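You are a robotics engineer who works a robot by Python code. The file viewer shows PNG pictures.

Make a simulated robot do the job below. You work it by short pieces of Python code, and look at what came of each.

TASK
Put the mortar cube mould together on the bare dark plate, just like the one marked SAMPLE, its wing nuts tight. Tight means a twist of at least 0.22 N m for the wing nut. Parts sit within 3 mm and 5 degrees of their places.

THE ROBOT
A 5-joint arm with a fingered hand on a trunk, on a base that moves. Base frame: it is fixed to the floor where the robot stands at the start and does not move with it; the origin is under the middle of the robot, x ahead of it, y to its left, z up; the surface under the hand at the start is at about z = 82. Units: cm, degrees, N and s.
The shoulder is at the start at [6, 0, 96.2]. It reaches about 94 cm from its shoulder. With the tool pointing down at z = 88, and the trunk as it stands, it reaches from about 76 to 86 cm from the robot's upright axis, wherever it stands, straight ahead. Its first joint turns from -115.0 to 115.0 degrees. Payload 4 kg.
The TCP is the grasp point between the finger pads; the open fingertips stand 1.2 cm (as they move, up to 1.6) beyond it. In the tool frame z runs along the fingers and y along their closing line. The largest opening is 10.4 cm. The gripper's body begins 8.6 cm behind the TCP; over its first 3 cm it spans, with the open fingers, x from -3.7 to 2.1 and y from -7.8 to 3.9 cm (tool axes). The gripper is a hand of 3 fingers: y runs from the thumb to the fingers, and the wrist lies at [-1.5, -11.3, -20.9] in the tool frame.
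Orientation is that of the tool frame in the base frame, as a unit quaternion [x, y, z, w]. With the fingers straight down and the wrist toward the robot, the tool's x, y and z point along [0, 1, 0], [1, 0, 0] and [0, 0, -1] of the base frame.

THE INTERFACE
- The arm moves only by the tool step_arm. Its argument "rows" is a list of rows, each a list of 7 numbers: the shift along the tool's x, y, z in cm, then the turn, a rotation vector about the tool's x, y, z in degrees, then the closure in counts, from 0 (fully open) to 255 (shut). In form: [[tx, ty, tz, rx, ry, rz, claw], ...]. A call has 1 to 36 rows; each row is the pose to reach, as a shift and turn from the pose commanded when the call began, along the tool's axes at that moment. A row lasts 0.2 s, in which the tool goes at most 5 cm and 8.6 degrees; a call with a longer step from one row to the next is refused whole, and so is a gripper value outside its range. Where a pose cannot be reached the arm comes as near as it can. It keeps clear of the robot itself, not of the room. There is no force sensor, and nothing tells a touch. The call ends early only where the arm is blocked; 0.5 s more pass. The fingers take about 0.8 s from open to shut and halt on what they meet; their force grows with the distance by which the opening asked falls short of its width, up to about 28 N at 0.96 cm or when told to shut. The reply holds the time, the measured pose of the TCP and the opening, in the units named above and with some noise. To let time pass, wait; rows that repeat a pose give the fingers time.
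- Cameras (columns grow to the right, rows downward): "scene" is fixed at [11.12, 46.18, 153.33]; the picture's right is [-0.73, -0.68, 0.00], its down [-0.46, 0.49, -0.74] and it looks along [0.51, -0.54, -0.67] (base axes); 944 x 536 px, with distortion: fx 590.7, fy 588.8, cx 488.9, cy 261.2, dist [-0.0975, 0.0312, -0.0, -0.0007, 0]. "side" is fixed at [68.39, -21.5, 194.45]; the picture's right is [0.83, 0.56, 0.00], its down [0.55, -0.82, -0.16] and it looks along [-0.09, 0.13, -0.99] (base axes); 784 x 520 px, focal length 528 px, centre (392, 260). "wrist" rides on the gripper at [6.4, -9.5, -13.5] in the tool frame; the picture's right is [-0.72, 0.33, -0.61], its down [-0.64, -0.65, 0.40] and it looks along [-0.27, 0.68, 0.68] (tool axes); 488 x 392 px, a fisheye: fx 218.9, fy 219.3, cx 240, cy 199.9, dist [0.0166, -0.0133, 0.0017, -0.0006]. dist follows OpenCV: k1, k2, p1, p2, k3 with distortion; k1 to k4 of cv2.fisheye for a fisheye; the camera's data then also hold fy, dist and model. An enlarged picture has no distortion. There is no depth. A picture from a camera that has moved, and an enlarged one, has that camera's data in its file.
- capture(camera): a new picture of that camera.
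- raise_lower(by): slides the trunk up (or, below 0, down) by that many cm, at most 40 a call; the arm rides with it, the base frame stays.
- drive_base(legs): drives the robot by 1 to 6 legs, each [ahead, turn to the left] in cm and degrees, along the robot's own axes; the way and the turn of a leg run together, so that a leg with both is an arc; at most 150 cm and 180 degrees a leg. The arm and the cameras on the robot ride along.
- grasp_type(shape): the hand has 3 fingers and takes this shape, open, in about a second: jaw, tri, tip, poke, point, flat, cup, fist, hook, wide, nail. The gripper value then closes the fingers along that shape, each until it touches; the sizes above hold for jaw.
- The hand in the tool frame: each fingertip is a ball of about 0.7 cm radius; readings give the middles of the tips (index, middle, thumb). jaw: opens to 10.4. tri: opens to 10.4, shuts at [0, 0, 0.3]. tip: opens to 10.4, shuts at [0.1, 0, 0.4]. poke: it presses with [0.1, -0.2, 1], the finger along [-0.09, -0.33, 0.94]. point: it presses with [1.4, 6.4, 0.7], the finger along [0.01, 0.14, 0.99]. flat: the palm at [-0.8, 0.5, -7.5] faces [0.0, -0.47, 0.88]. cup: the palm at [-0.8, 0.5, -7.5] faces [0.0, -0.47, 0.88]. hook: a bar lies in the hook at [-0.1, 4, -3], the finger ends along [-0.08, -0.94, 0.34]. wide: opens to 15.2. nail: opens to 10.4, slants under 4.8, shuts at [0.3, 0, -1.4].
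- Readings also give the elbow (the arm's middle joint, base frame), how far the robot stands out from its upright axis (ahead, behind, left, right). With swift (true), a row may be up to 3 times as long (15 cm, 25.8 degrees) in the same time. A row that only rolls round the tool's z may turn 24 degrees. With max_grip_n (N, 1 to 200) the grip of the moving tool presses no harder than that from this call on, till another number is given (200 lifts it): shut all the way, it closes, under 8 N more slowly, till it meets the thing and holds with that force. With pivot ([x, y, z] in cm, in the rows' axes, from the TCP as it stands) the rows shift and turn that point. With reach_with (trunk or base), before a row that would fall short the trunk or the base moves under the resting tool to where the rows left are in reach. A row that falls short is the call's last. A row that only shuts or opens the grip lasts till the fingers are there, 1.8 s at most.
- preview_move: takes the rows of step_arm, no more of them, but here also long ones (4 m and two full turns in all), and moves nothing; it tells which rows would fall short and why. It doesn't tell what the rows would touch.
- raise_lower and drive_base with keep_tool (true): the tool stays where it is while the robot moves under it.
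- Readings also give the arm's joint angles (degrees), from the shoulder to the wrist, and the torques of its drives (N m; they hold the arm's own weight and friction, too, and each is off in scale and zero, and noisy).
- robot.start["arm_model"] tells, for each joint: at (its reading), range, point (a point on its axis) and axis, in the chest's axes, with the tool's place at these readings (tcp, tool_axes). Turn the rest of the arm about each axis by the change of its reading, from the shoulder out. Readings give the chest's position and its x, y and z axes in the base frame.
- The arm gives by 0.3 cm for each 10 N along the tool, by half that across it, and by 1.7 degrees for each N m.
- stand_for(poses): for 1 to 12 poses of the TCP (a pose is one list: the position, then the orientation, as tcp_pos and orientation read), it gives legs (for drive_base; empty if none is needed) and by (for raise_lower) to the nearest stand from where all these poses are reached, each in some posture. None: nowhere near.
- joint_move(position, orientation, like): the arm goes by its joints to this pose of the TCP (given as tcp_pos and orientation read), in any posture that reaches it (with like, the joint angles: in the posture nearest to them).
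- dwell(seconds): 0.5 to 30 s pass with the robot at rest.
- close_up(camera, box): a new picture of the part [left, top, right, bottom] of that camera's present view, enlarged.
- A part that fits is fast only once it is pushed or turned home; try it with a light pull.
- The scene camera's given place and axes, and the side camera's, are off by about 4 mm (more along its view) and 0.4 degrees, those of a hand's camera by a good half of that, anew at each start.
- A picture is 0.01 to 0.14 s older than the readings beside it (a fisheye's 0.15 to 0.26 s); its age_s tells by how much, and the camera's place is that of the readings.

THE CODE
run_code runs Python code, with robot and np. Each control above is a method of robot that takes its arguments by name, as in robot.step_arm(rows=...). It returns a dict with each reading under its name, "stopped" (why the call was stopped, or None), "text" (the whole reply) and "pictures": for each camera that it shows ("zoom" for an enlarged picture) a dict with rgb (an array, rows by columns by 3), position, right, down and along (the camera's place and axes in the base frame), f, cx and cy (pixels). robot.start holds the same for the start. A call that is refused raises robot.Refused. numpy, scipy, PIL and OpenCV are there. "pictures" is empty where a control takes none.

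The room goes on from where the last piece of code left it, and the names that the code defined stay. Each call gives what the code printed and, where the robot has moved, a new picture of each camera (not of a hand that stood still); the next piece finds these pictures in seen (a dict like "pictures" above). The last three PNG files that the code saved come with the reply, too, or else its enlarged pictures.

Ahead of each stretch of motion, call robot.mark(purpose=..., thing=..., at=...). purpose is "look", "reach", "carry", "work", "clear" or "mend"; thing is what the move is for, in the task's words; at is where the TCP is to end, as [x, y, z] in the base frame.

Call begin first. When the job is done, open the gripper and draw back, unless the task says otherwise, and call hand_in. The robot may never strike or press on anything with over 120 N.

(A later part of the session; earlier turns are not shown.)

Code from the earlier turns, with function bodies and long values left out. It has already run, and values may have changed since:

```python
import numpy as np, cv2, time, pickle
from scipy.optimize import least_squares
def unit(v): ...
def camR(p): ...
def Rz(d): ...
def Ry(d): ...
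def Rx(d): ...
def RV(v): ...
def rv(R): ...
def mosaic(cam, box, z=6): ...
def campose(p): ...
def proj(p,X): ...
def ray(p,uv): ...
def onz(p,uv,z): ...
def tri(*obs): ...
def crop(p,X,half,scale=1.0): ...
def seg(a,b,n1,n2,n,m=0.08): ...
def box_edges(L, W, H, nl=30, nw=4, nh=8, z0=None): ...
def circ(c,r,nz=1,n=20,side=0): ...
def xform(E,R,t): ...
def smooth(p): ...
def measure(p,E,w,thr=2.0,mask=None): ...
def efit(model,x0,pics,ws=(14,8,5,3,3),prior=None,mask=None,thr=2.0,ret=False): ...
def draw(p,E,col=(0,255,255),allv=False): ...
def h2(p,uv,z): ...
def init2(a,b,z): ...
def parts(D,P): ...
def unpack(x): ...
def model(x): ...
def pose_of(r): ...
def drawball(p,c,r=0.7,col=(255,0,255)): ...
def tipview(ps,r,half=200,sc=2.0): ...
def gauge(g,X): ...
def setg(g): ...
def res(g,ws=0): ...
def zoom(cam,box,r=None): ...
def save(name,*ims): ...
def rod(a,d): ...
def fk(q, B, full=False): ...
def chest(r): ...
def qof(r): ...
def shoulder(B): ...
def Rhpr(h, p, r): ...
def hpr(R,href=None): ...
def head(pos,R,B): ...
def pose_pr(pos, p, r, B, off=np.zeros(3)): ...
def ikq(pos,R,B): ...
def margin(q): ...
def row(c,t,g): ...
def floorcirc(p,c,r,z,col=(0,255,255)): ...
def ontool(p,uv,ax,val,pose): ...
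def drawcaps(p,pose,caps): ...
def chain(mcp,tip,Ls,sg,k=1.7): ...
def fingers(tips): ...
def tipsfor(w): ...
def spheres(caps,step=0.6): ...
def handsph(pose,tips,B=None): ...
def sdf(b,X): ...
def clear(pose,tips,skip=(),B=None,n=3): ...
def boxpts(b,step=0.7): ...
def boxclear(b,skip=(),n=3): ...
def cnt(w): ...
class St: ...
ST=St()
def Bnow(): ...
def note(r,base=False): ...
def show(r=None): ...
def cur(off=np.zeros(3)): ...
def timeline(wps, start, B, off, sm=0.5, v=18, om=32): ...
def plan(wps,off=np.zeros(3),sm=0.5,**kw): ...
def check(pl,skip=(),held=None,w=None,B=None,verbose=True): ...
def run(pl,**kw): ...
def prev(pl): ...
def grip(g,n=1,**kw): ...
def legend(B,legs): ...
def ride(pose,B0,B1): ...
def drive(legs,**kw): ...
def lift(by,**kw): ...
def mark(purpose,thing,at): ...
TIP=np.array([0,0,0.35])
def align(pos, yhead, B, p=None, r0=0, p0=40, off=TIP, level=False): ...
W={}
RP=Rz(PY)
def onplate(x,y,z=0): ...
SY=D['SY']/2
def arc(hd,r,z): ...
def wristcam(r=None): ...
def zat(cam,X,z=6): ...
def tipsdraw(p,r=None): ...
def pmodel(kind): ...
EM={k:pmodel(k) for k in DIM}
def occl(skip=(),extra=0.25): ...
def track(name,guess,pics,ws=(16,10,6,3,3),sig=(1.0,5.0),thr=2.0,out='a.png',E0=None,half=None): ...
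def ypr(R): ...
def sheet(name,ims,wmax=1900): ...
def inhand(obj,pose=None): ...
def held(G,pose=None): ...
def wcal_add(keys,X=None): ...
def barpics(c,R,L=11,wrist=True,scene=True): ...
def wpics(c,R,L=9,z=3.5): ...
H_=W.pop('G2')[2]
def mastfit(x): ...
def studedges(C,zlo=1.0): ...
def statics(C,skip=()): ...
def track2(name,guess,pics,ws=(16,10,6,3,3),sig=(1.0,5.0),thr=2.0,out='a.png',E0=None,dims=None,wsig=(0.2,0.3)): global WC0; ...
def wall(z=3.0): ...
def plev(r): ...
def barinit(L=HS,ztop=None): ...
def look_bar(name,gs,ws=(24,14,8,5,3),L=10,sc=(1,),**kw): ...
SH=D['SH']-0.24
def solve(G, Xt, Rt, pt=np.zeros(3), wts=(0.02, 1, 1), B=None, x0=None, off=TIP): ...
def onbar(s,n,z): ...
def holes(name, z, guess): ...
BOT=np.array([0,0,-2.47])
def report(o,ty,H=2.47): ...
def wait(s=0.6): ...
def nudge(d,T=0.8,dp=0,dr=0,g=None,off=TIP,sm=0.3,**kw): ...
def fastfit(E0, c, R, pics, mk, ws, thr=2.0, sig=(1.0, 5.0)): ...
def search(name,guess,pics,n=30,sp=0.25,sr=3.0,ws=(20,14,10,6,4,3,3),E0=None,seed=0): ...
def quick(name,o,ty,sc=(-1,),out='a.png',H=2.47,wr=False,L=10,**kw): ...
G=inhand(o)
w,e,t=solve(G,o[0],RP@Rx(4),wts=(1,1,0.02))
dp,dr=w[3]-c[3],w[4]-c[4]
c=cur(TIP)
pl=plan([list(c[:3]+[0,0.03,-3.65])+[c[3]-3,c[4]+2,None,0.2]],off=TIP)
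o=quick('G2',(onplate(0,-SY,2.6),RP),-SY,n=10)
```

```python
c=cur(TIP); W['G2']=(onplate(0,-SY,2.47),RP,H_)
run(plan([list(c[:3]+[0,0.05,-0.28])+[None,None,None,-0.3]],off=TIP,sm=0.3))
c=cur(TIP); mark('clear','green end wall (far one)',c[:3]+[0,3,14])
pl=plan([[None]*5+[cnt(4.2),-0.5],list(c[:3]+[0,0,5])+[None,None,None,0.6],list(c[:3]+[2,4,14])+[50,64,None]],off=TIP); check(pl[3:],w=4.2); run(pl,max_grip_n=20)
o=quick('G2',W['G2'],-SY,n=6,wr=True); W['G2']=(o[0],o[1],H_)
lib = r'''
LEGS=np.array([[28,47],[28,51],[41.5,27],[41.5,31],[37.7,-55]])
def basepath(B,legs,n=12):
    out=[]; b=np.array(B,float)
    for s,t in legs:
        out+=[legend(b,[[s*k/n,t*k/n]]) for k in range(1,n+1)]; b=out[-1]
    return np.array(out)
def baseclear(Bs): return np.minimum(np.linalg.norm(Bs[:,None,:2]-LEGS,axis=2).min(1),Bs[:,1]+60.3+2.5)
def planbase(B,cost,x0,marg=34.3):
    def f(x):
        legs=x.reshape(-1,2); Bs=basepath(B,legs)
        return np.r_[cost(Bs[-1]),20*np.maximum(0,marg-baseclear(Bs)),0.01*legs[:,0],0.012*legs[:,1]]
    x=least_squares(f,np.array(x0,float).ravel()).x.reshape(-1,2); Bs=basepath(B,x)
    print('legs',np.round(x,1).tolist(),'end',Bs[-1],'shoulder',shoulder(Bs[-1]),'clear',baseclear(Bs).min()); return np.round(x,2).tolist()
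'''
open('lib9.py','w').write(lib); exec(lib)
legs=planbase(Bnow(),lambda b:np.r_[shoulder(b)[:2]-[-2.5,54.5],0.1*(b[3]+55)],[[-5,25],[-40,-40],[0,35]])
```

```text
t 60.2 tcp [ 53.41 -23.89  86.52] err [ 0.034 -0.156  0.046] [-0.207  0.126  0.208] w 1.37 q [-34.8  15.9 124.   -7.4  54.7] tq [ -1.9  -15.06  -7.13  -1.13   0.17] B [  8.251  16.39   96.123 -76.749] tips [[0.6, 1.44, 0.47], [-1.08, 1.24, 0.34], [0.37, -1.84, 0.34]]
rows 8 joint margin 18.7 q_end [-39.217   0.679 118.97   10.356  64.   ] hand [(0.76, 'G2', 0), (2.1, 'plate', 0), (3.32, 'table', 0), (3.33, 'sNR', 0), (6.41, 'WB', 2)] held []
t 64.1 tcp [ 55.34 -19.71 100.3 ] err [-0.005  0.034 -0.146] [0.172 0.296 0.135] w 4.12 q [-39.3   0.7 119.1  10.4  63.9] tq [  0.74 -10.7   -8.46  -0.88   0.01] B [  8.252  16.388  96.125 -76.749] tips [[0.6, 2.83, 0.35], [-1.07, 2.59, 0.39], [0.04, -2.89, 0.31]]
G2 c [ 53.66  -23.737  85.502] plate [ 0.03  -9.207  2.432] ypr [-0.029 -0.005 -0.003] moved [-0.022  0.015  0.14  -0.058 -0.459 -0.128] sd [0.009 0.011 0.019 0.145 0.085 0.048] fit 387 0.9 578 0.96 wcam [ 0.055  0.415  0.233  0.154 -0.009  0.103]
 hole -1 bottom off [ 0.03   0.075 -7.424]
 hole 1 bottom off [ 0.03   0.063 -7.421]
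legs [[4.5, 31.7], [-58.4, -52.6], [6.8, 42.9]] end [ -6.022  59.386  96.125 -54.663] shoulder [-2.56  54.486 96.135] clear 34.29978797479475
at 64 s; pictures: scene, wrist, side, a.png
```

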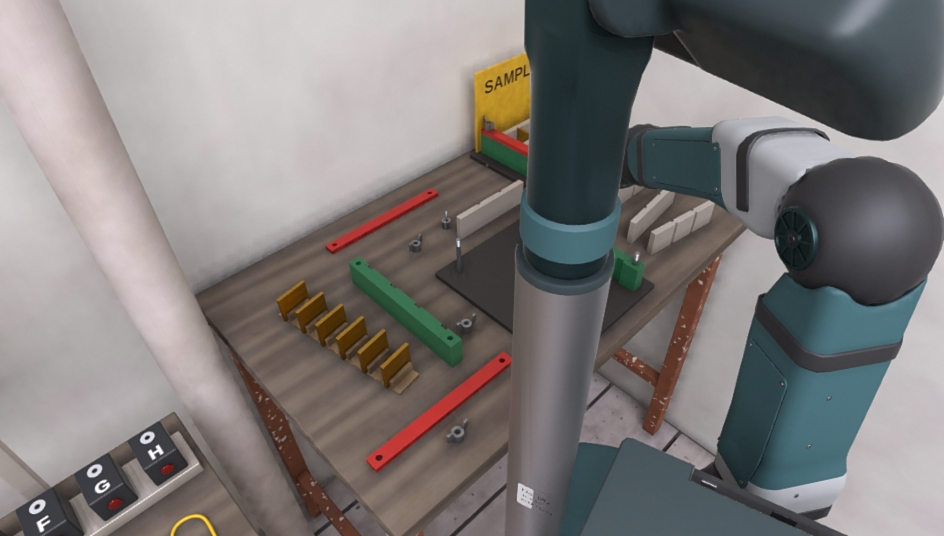

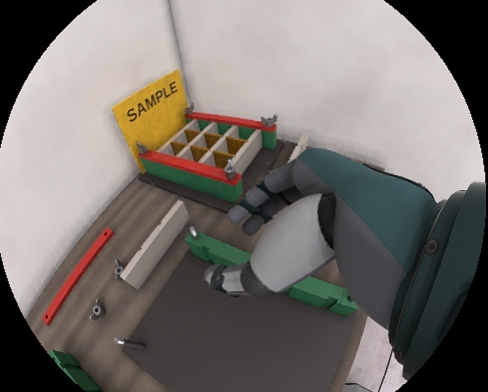

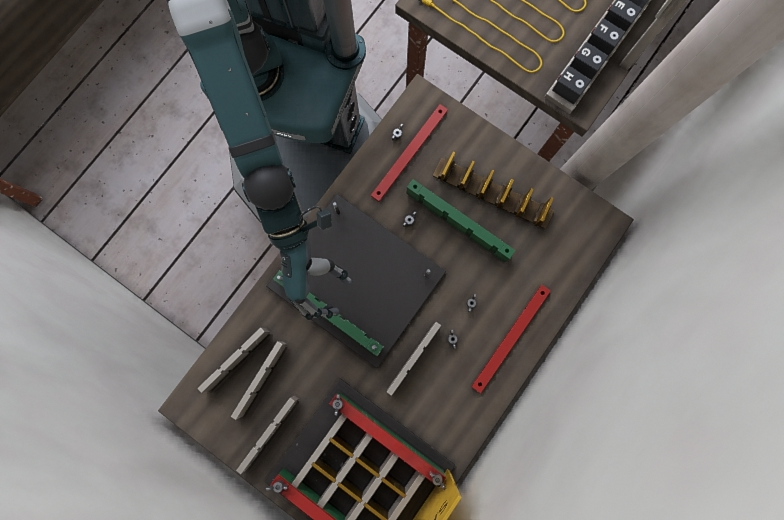

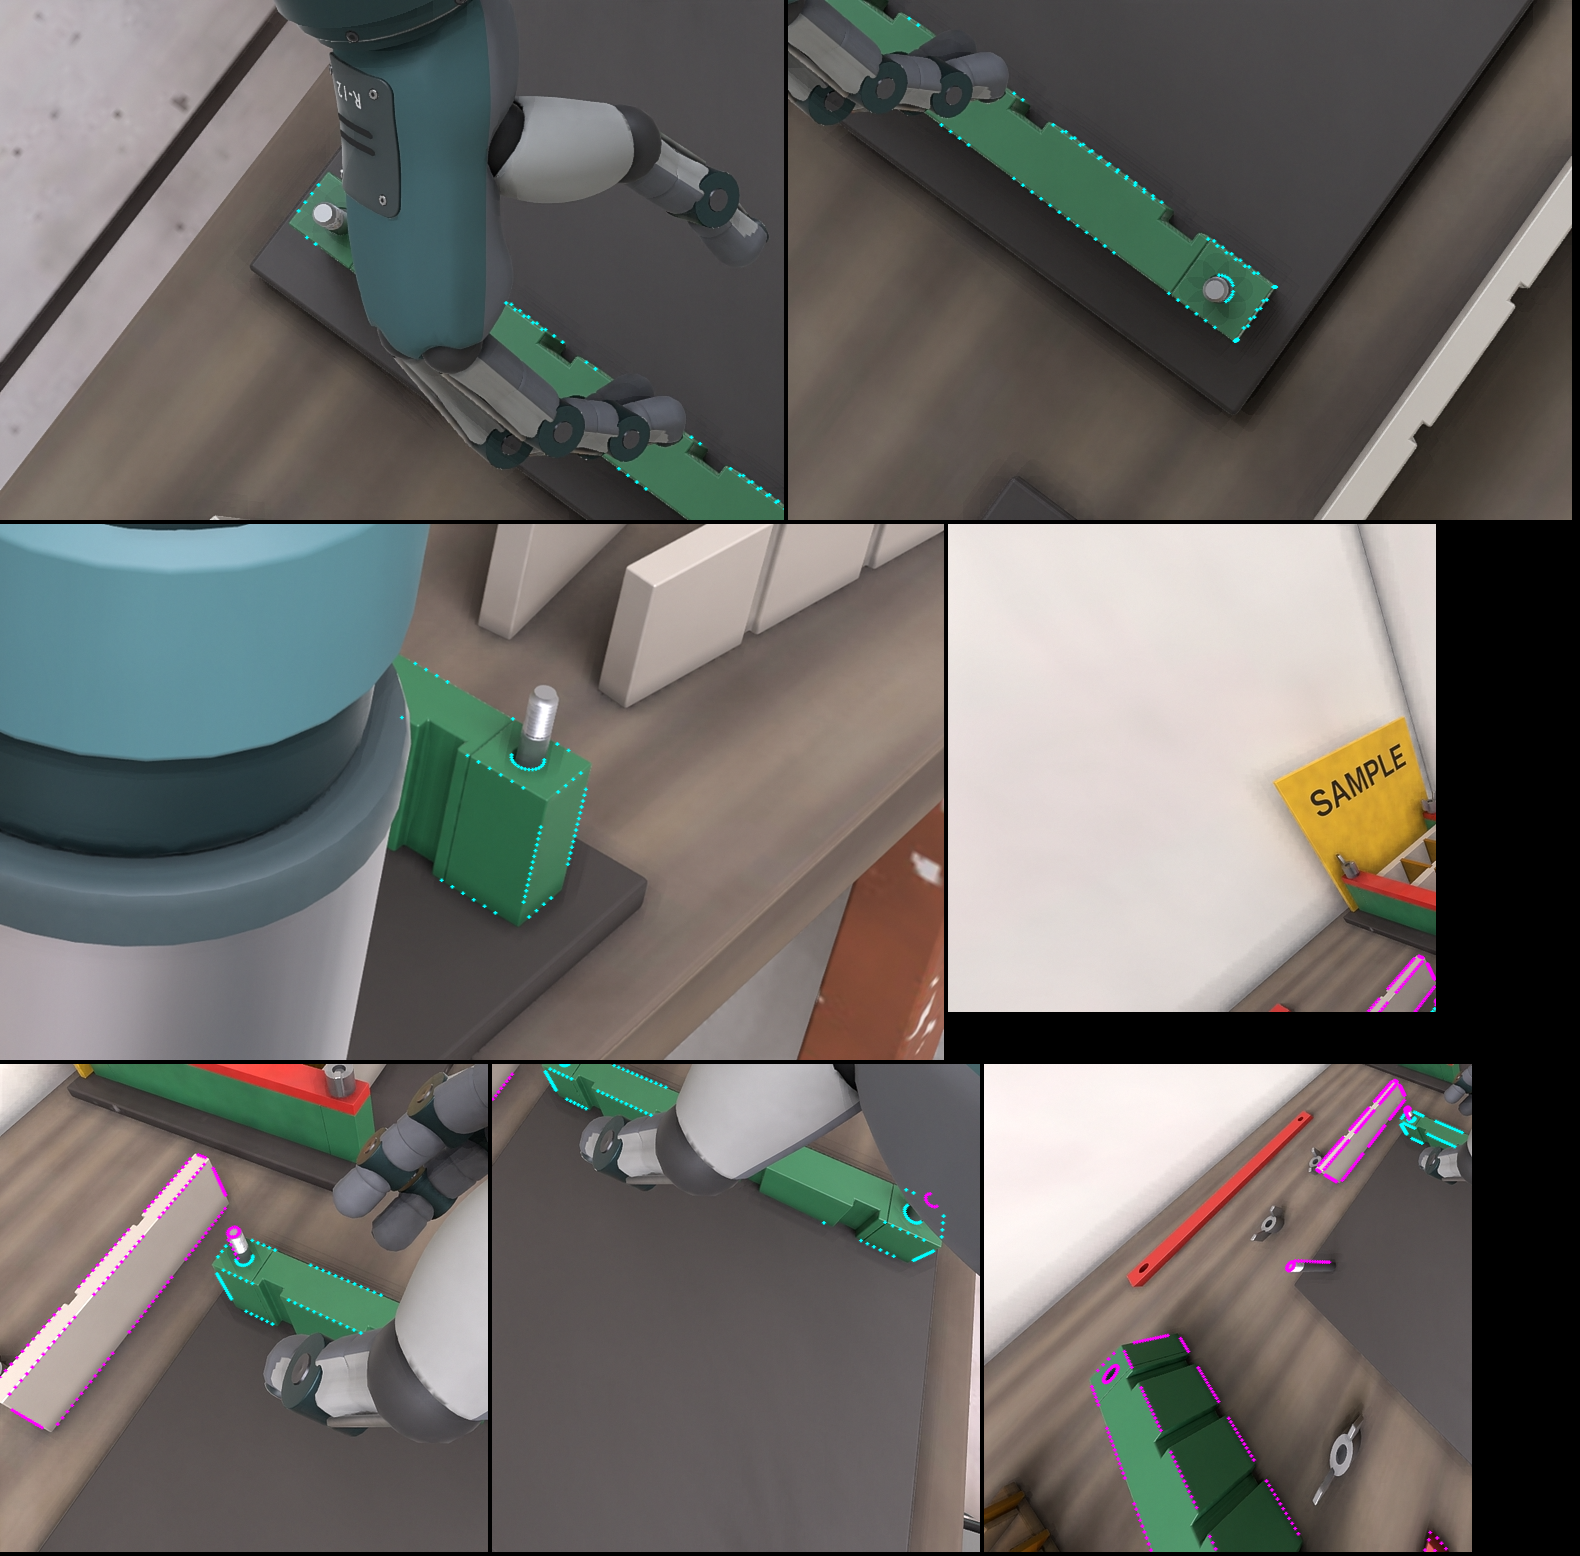

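```python
def planbase(B,cost,x0,free=None,marg=34.3):
    x0=np.array(x0,float); free=np.ones(x0.shape,bool) if free is None else np.array(free,bool)
    def mk(x): l=x0.copy(); l[free]=x; return l
    def f(x):
        legs=mk(x); Bs=basepath(B,legs)
        return np.r_[cost(Bs[-1]),20*np.maximum(0,marg-baseclear(Bs)),0.01*legs[:,0],0.012*legs[:,1]]
    x=mk(least_squares(f,x0[free]).x); Bs=basepath(B,x)
    print('legs',np.round(x,1).tolist(),'end',Bs[-1],'shoulder',shoulder(Bs[-1]),'clear',baseclear(Bs).min()); return np.round(x,2).tolist()
legs=planbase(Bnow(),lambda b:np.r_[shoulder(b)[:2]-[-3,55],0.1*(b[3]+60)],[[0,25],[-45,-40],[0,35]],[[0,1],[1,1],[0,1]])
g1=W['G1'][0]+[0,0,1.1]
mark('reach','green end wall (near one)',g1)
r=drive(legs); print(r['text'][-120:])
B=Bnow()
for pp in(48,52,56):
    a=align(g1,-92.4,B,p=pp,r0=60); t=pose_pr(g1,a[0],a[1],B,TIP); print(a,head(*t,B),ikq(*t,B),clear(t,tipsfor(4.0),B=B))
    pos=onplate(0,SY,3.5); a=align(pos,-92.4,B,p=pp+4,r0=60); t=pose_pr(pos,a[0],a[1],B,TIP); print('   ',a,head(*t,B),ikq(*t,B),clear(t,tipsfor(2.0),B=B,skip=('G1',)))
```

```text
legs [[0.0, 34.1], [-48.1, -58.5], [0.0, 41.2]] end [ -6.066  60.188  96.125 -59.93 ] shoulder [-3.068 54.991 96.135] clear 34.299669235170725
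wanted [ -6.069  60.188  96.125 -59.929] got [ -6.11   60.1    96.2   -60.092] [-5.95, 60.48, -60.2]
t 70.7 tcp [ 49.29  39.03 100.29] err [-0.015  0.031 -0.146] [-0.143  0.332 -0.063] w 4.12 q [-39.2   0.8 119.   10.4  63.9] tq [ 0.11 -9.67 -8.18 -0.96  0.04] B [ -6.11   60.1    96.2   -60.092] tips [[0.6, 2.83, 0.35], [-1.07, 2.59, 0.39], [0.04, -2.89, 0.31]]
11, 60.1, 96.2]
chest axes: [[0.4986, -0.8668, -0.0001], [0.8668, 0.4986, -0.0001], [0.0001, 0.0, 1.0]]
cut short: leg 2
(48, np.float64(65.07825996985964), {'yaw': np.float64(8.1), 'dip': np.float64(-8.8), 'a': np.float64(42.4)}) -37.211069630527795 [-22.881  59.108  51.376  21.521  65.078] [(0.81, 'G1'), (1.66, 'table'), (2.26, 'A1')]
    (52, np.float64(56.93980527232425), {'yaw': np.float64(1.4), 'dip': np.float64(-1.6), 'a': np.float64(41.3)}) -49.0157612374782 [-11.076  57.081  54.661  16.263  56.94 ] [(1.97, 'plate'), (2.36, 'sNL'), (3.19, 'table')]
(52, np.float64(66.83459109873162), {'yaw': np.float64(7.5), 'dip': np.float64(-7.1), 'a': np.float64(46.4)}) -37.214106687532315 [-22.878  57.29   57.115  13.601  66.835] [(0.83, 'G1'), (1.69, 'table'), (2.06, 'A1')]
    (56, np.float64(59.371392583089886), {'yaw': np.float64(-0.0), 'dip': np.float64(0.0), 'a': np.float64(45.5)}) -49.035989968373585 [-11.056  55.597  59.919   8.489  59.371] [(1.63, 'sNL'), (1.96, 'plate'), (3.18, 'table')]
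(56, np.float64(68.74595900483082), {'yaw': np.float64(6.8), 'dip': np.float64(-5.5), 'a': np.float64(50.6)}) -37.21445634675824 [-22.877  56.162  61.755   6.088  68.746] [(0.84, 'G1'), (1.71, 'table'), (1.89, 'A1')]
    (60, np.float64(62.077130661680975), {'yaw': np.float64(-1.5), 'dip': np.float64(1.3), 'a': np.float64(49.9)}) -49.05269679206407 [-11.039  54.755  64.195   1.055  62.077] [(0.94, 'sNL'), (1.95, 'plate'), (3.17, 'table')]
at 71 s; pictures: scene, wrist, side
```

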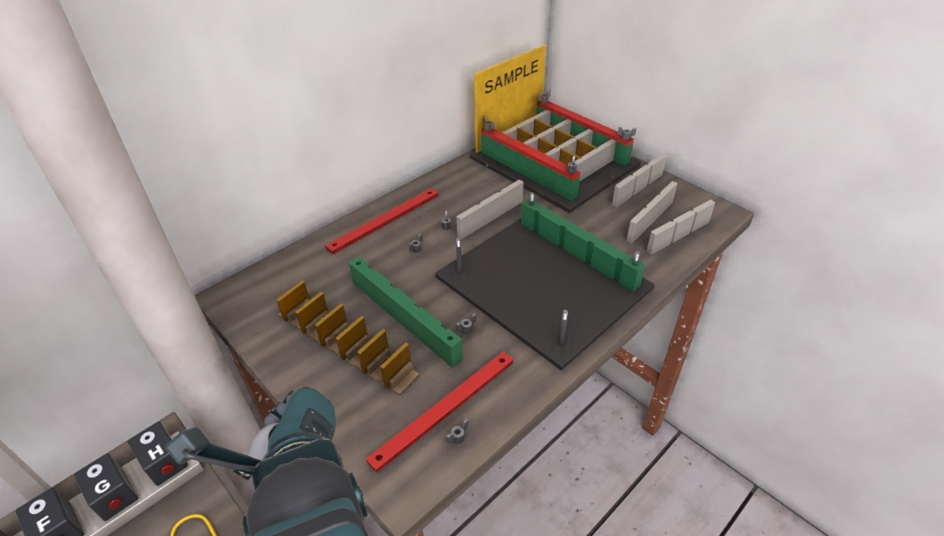

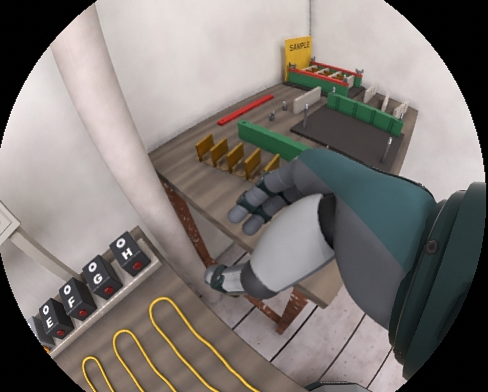

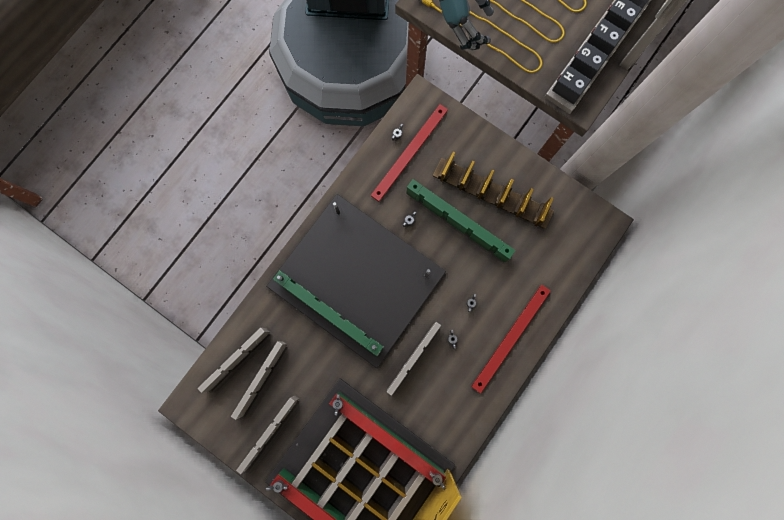

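```python
a=align(g1,-92.4,B,p=51,r0=60)
pl=plan([list(g1+[-2,4,11])+[a[0],a[1],None],list(g1+[0,0,5])+[a[0],a[1],None,0.7],list(g1+[0,0,2.2])+[a[0],a[1],None,0.45]],off=TIP); check(pl,w=4.1); prev(pl); run(pl)
pics=[zat('side',g1+[0,0,2]),zat('scene',g1+[0,0,2]),zat('wrist',g1+[0,0,2],4)]
sheet('a.png',[tipsdraw(draw(p,xform(EM['G'],W['G1'][1],W['G1'][0]))) for p in pics])
```

```text
rows 16 joint margin 19.5 q_end [-22.878  56.158  54.977  17.87   66.381] hand [(0.87, 'G1', 14), (2.89, 'A1', 15), (3.5, 'A2', 15), (3.87, 'table', 15), (7.84, 'A0', 11)] held []
every row is in reach
t 74.2 tcp [65.13  7.94 87.56] err [-0.14   0.164 -0.301] [-0.048  0.342  0.196] w 4.12 q [-22.9  56.2  55.1  17.9  66. ] tq [  0.45 -24.26  -8.34  -1.     0.07] B [ -6.105  60.105  96.2   -60.099] tips [[0.6, 2.83, 0.35], [-1.07, 2.59, 0.39], [0.04, -2.89, 0.31]]
at 74 s; pictures: scene, wrist, side, a.png
```

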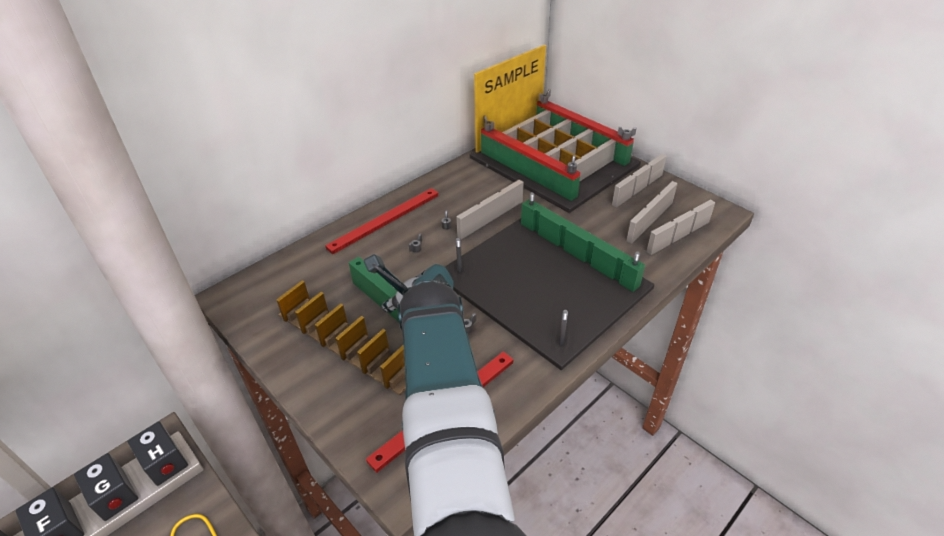

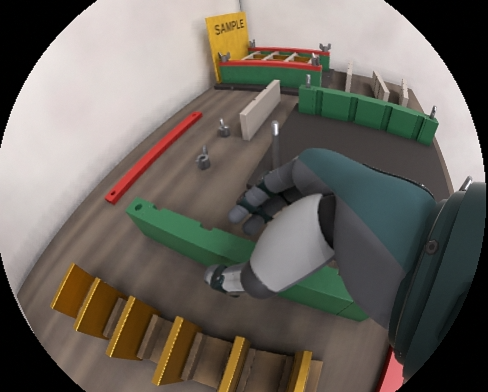

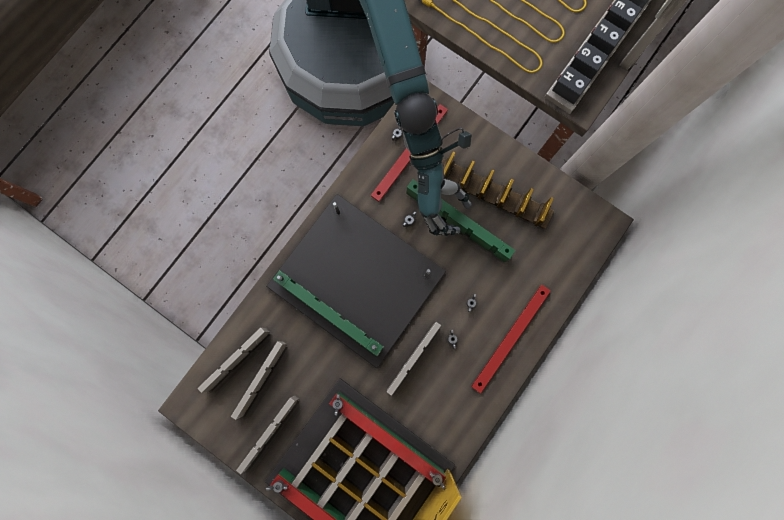

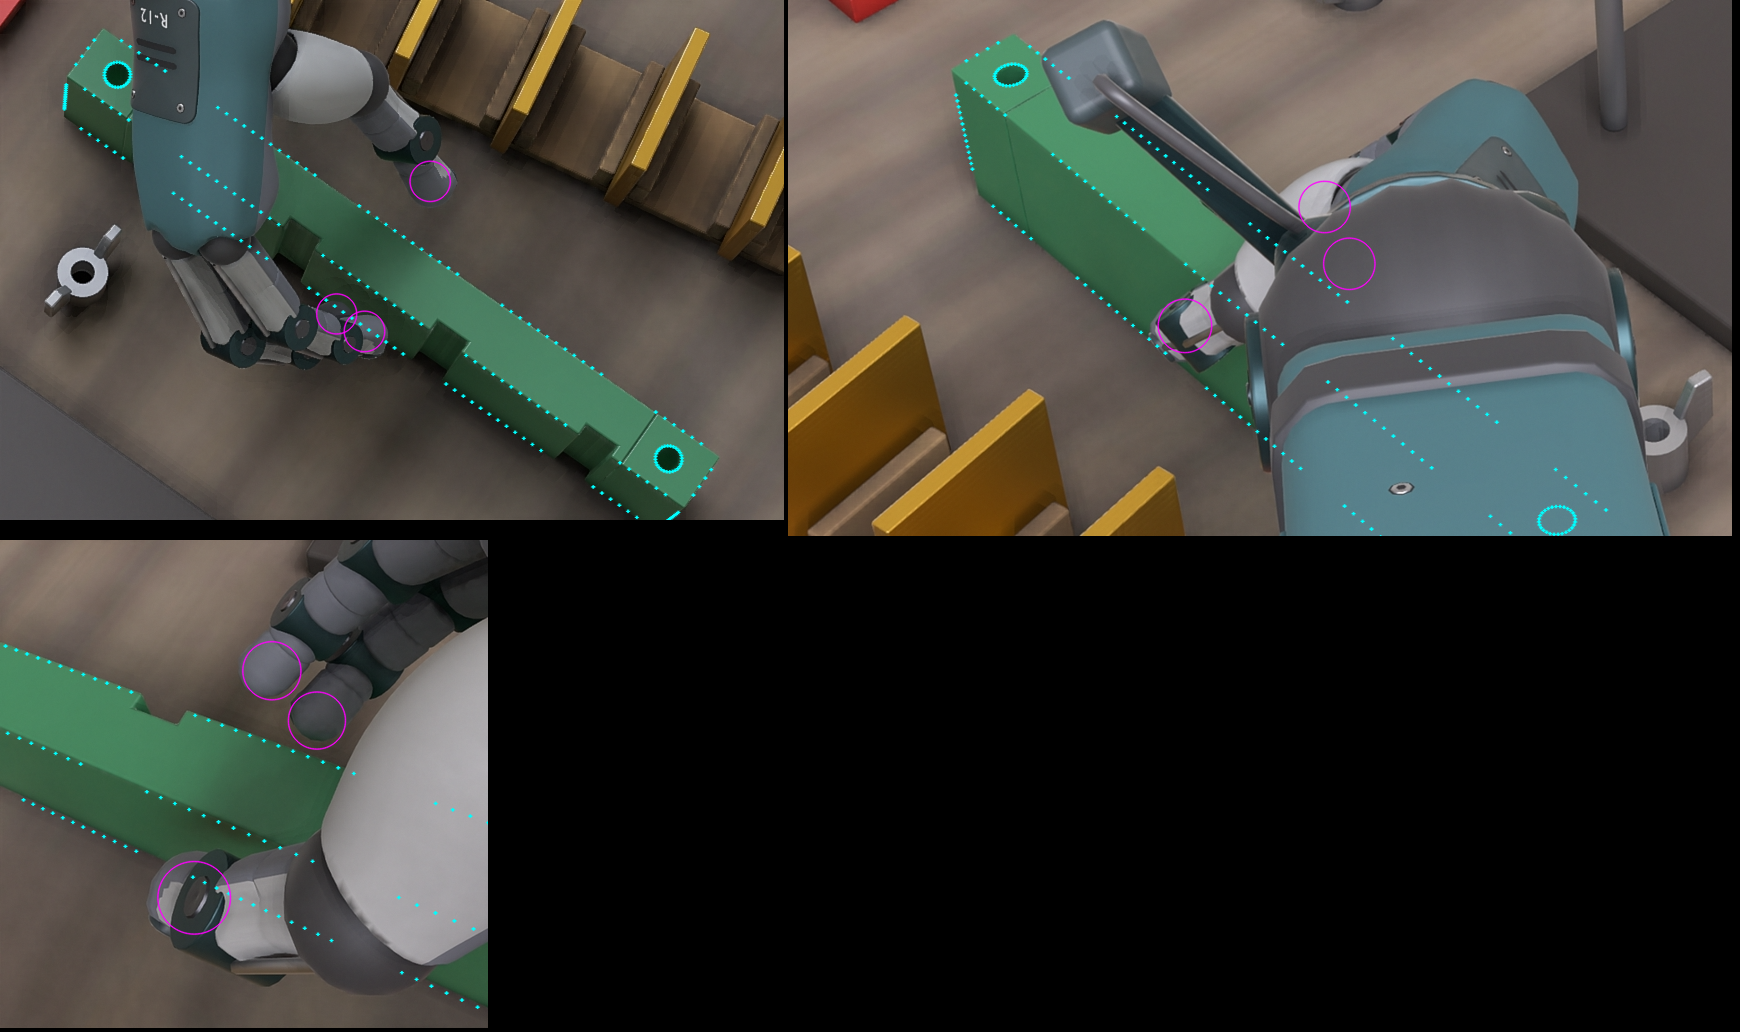

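```python
e=pose_of(ST.last)[0]-ST.cmd[0]
run(plan([list(g1-e+[0.1,0,0])+[None,None,None,0.35]],off=TIP,sm=0.4)); grip(255,1,max_grip_n=22)
NSTAR=unit([-0.08,1,0.035])
def settle(G,piv=TIP,ns=None):
    ns=NSTAR if ns is None else ns
    n=G[1][:,1]*np.sign(G[1][1,1]); ax=np.cross(n,ns); Rr=RV(unit(ax)*np.degrees(np.arcsin(np.linalg.norm(ax))))
    return (piv+Rr@(G[0]-piv),Rr@G[1])
G=settle(inhand(W['G1'])); W.pop('G1'); c=cur(TIP)
w,e,t=solve(G,onplate(0,SY,SH+1.6),RP@Ry(-1.5),BOT); print(np.array(w),e)
mark('carry','green end wall (near one)',np.array(w[:3])-[0,0,SH+1.6])
pl=plan([[c[0],c[1],c[2]+0.8,None,None,None,-0.9],[c[0],c[1],c[2]+4,None,None,None,0.4],[c[0]-1,c[1]-1.5,w[2]+0.3,w[3],w[4],None,0.55],[w[0]+0.8,w[1]+0.8,w[2]+0.2,w[3],w[4],None,0.55],w+[None,0.15]],off=TIP,sm=0.6)
check(pl,held=(G[0],G[1],H_),w=2.0,skip=('table',)); run(pl)
o=quick('G1',held(G),SY,sc=(1,),wr=True,n=20)
```

```text
t 75.4 tcp [65.72  7.58 85.69] err [ 0.21  -0.032 -0.273] [0.049 0.491 0.239] w 4.12 q [-22.9  58.6  53.9  16.9  66. ] tq [  0.58 -24.44  -8.43  -1.02   0.08] B [ -6.1    60.103  96.2   -60.102] tips [[0.6, 2.83, 0.35], [-1.07, 2.59, 0.39], [0.04, -2.89, 0.31]]
t 76.9 tcp [65.67  7.58 85.73] err [ 0.16  -0.032 -0.233] [-0.196  0.329  0.249] w 1.7 q [-22.8  58.4  54.2  16.7  66. ] tq [  0.65 -24.12  -7.91  -0.71   0.05] B [ -6.098  60.105  96.2   -60.105] tips [[0.63, 1.53, 0.42], [-1.17, 1.49, 0.35], [0.0, -1.81, 0.26]]
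[54.527 -5.388 95.933 60.434 55.985] [-0.566  0.    -0.   ]
rows 23 joint margin 51.5 q_end [-11.109  49.069  58.591  11.911  55.985] hand [(3.08, 'A1', 0), (3.77, 'A2', 0), (3.99, 'n2', 0), (4.42, 'A0', 0), (7.73, 'sFL', 8)] held [(1.29, 'sNL', 22), (1.9, 'sFL', 22), (1.94, 'n2', 0), (3.63, 'R1', 0), (4.4, 'A0', 2)]
t 82.4 tcp [54.3  -5.31 96.02] err [ 0.026  0.053 -0.153] [-0.112  0.416  0.085] w 1.42 q [-11.1  49.2  58.3  12.4  55.6] tq [  0.25 -29.05 -12.7   -2.46   0.33] B [ -6.092  60.096  96.2   -60.105] tips [[0.7, 1.39, 0.32], [-1.11, 1.32, 0.3], [0.11, -1.67, 0.3]]
G1 c [54.392 -5.466 94.707] plate [ 0.013  9.077 11.637] ypr [-3.515 -3.778 -8.266] moved [-0.012  0.012 -0.117 -0.014  0.119 -0.04 ] sd [0.005 0.005 0.012 0.076 0.066 0.031] fit 617 0.98 819 0.91 wcam [-0.015  0.546  0.43   0.337 -0.462  0.362]
 hole -1 bottom off [0.199 0.151 1.043]
 hole 1 bottom off [ 0.104 -1.279  2.583]
at 82 s; pictures: scene, wrist, side, a.png
```

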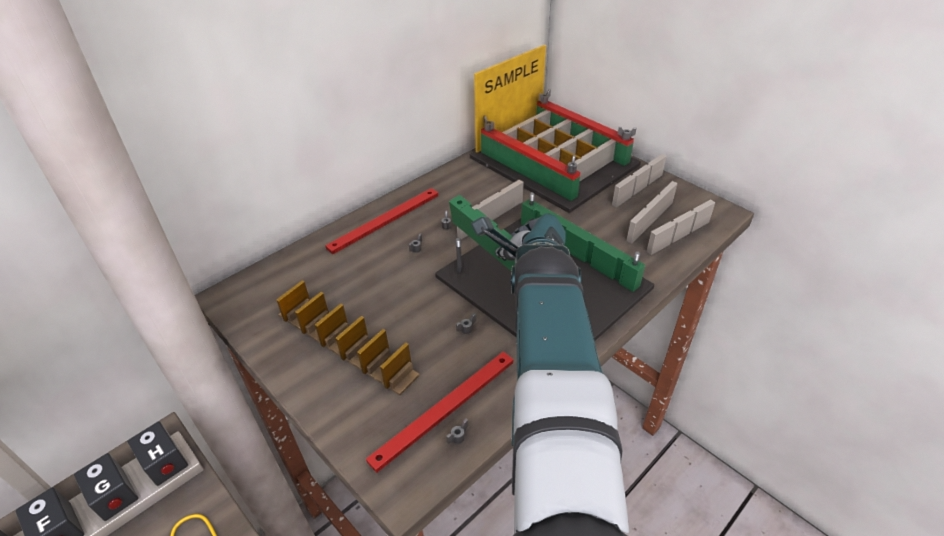

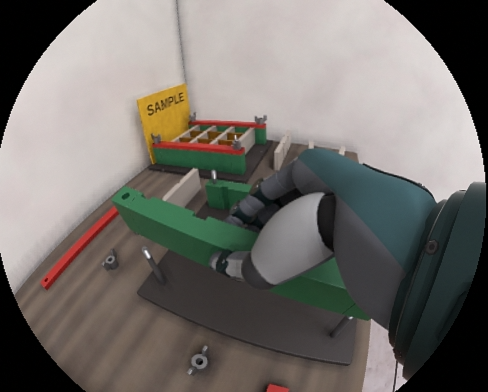

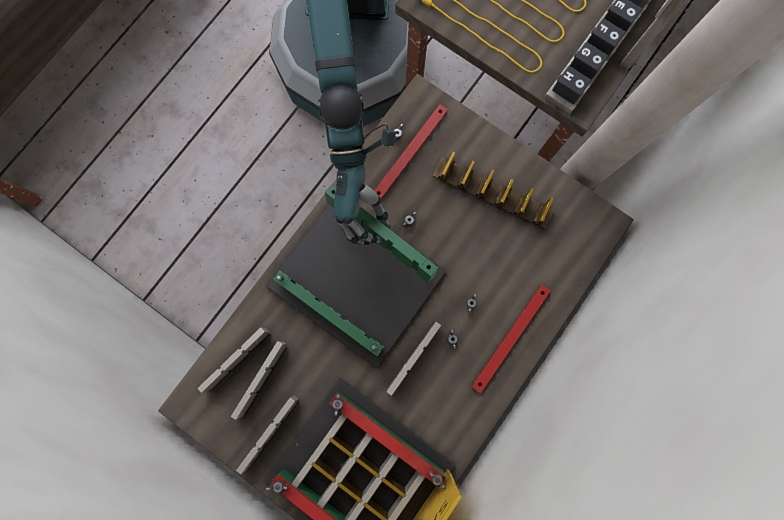

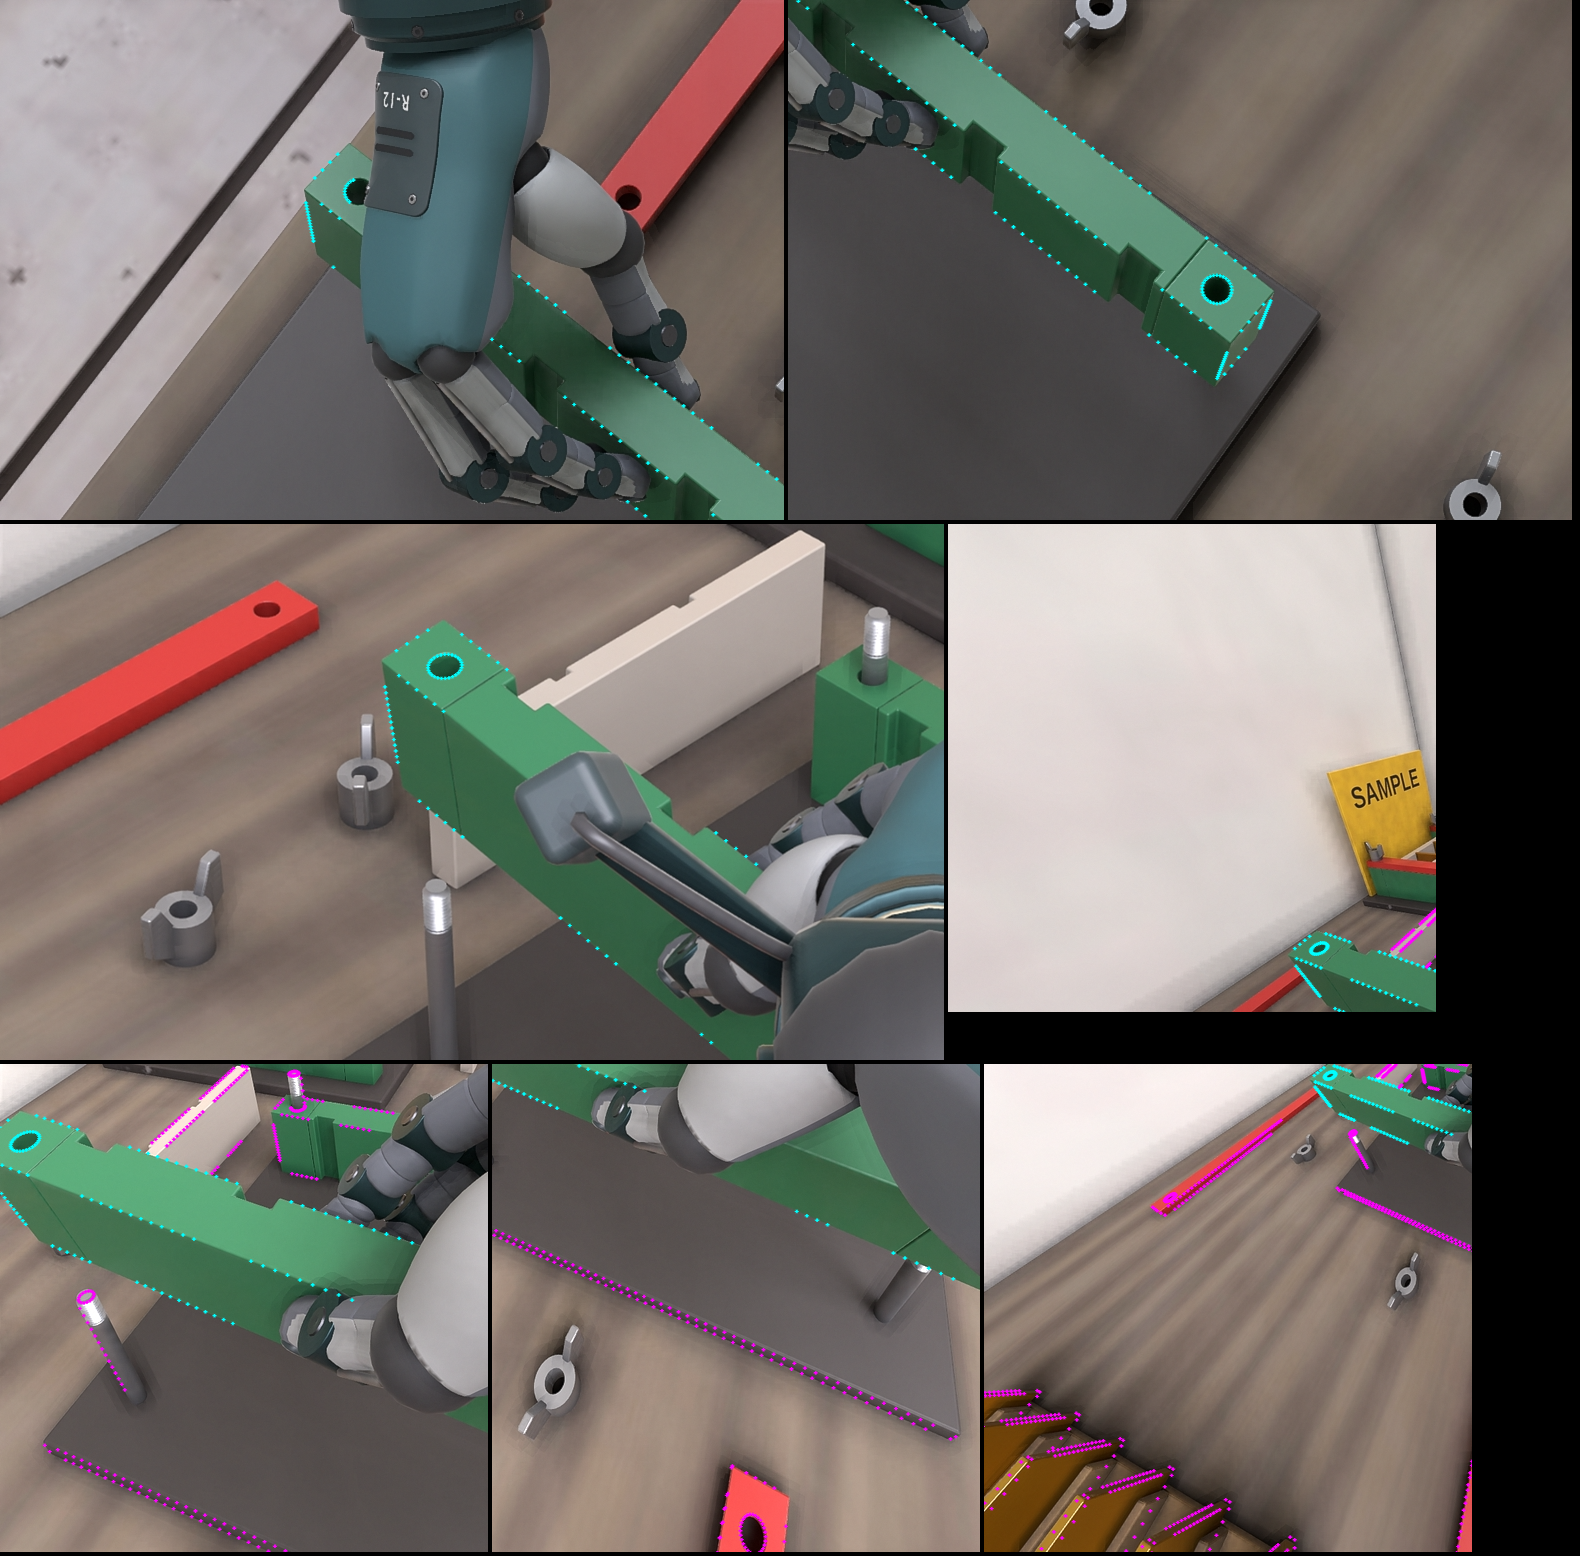

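```python
G=inhand(o); print('n in tool',G[1][:,1])
w,e,t=solve(G,onplate(0,SY,SH+0.55),RP@Ry(-1.2),BOT); print(np.array(w),e)
run(plan([w+[None,0.2]],off=TIP,sm=0.6))
o=quick('G1',held(G),SY,sc=(1,),wr=True,n=12)
```

```text
n in tool [ 0.03  -0.994  0.108]
[54.55  -4.53  94.62  61.866 50.137] [-12.92    0.006  -0.011]
t 84.1 tcp [54.41 -4.55 94.83] err [ 0.103 -0.05  -0.04 ] [ 0.161  0.381 -0.033] w 1.3 q [-11.5  48.4  62.1   8.   49.9] tq [  0.81 -29.43 -12.75  -2.48   0.31] B [ -6.087  60.09   96.2   -60.106] tips [[0.77, 1.36, 0.47], [-1.11, 1.32, 0.3], [0.15, -1.78, 0.31]]
G1 c [54.361 -4.726 93.338] plate [-0.048  9.816 10.268] ypr [  1.609  -1.365 -13.93 ] moved [-0.001 -0.009  0.013 -0.149 -0.534 -0.12 ] sd [0.006 0.004 0.01  0.075 0.05  0.021] fit 603 1.0 792 0.85 wcam [-0.352  0.401  0.226 -0.063  0.577  0.068]
 hole -1 bottom off [ 0.034 -0.382  0.208]
 hole 1 bottom off [0.018 0.274 0.765]
at 84 s; pictures: scene, wrist, side, a.png
```

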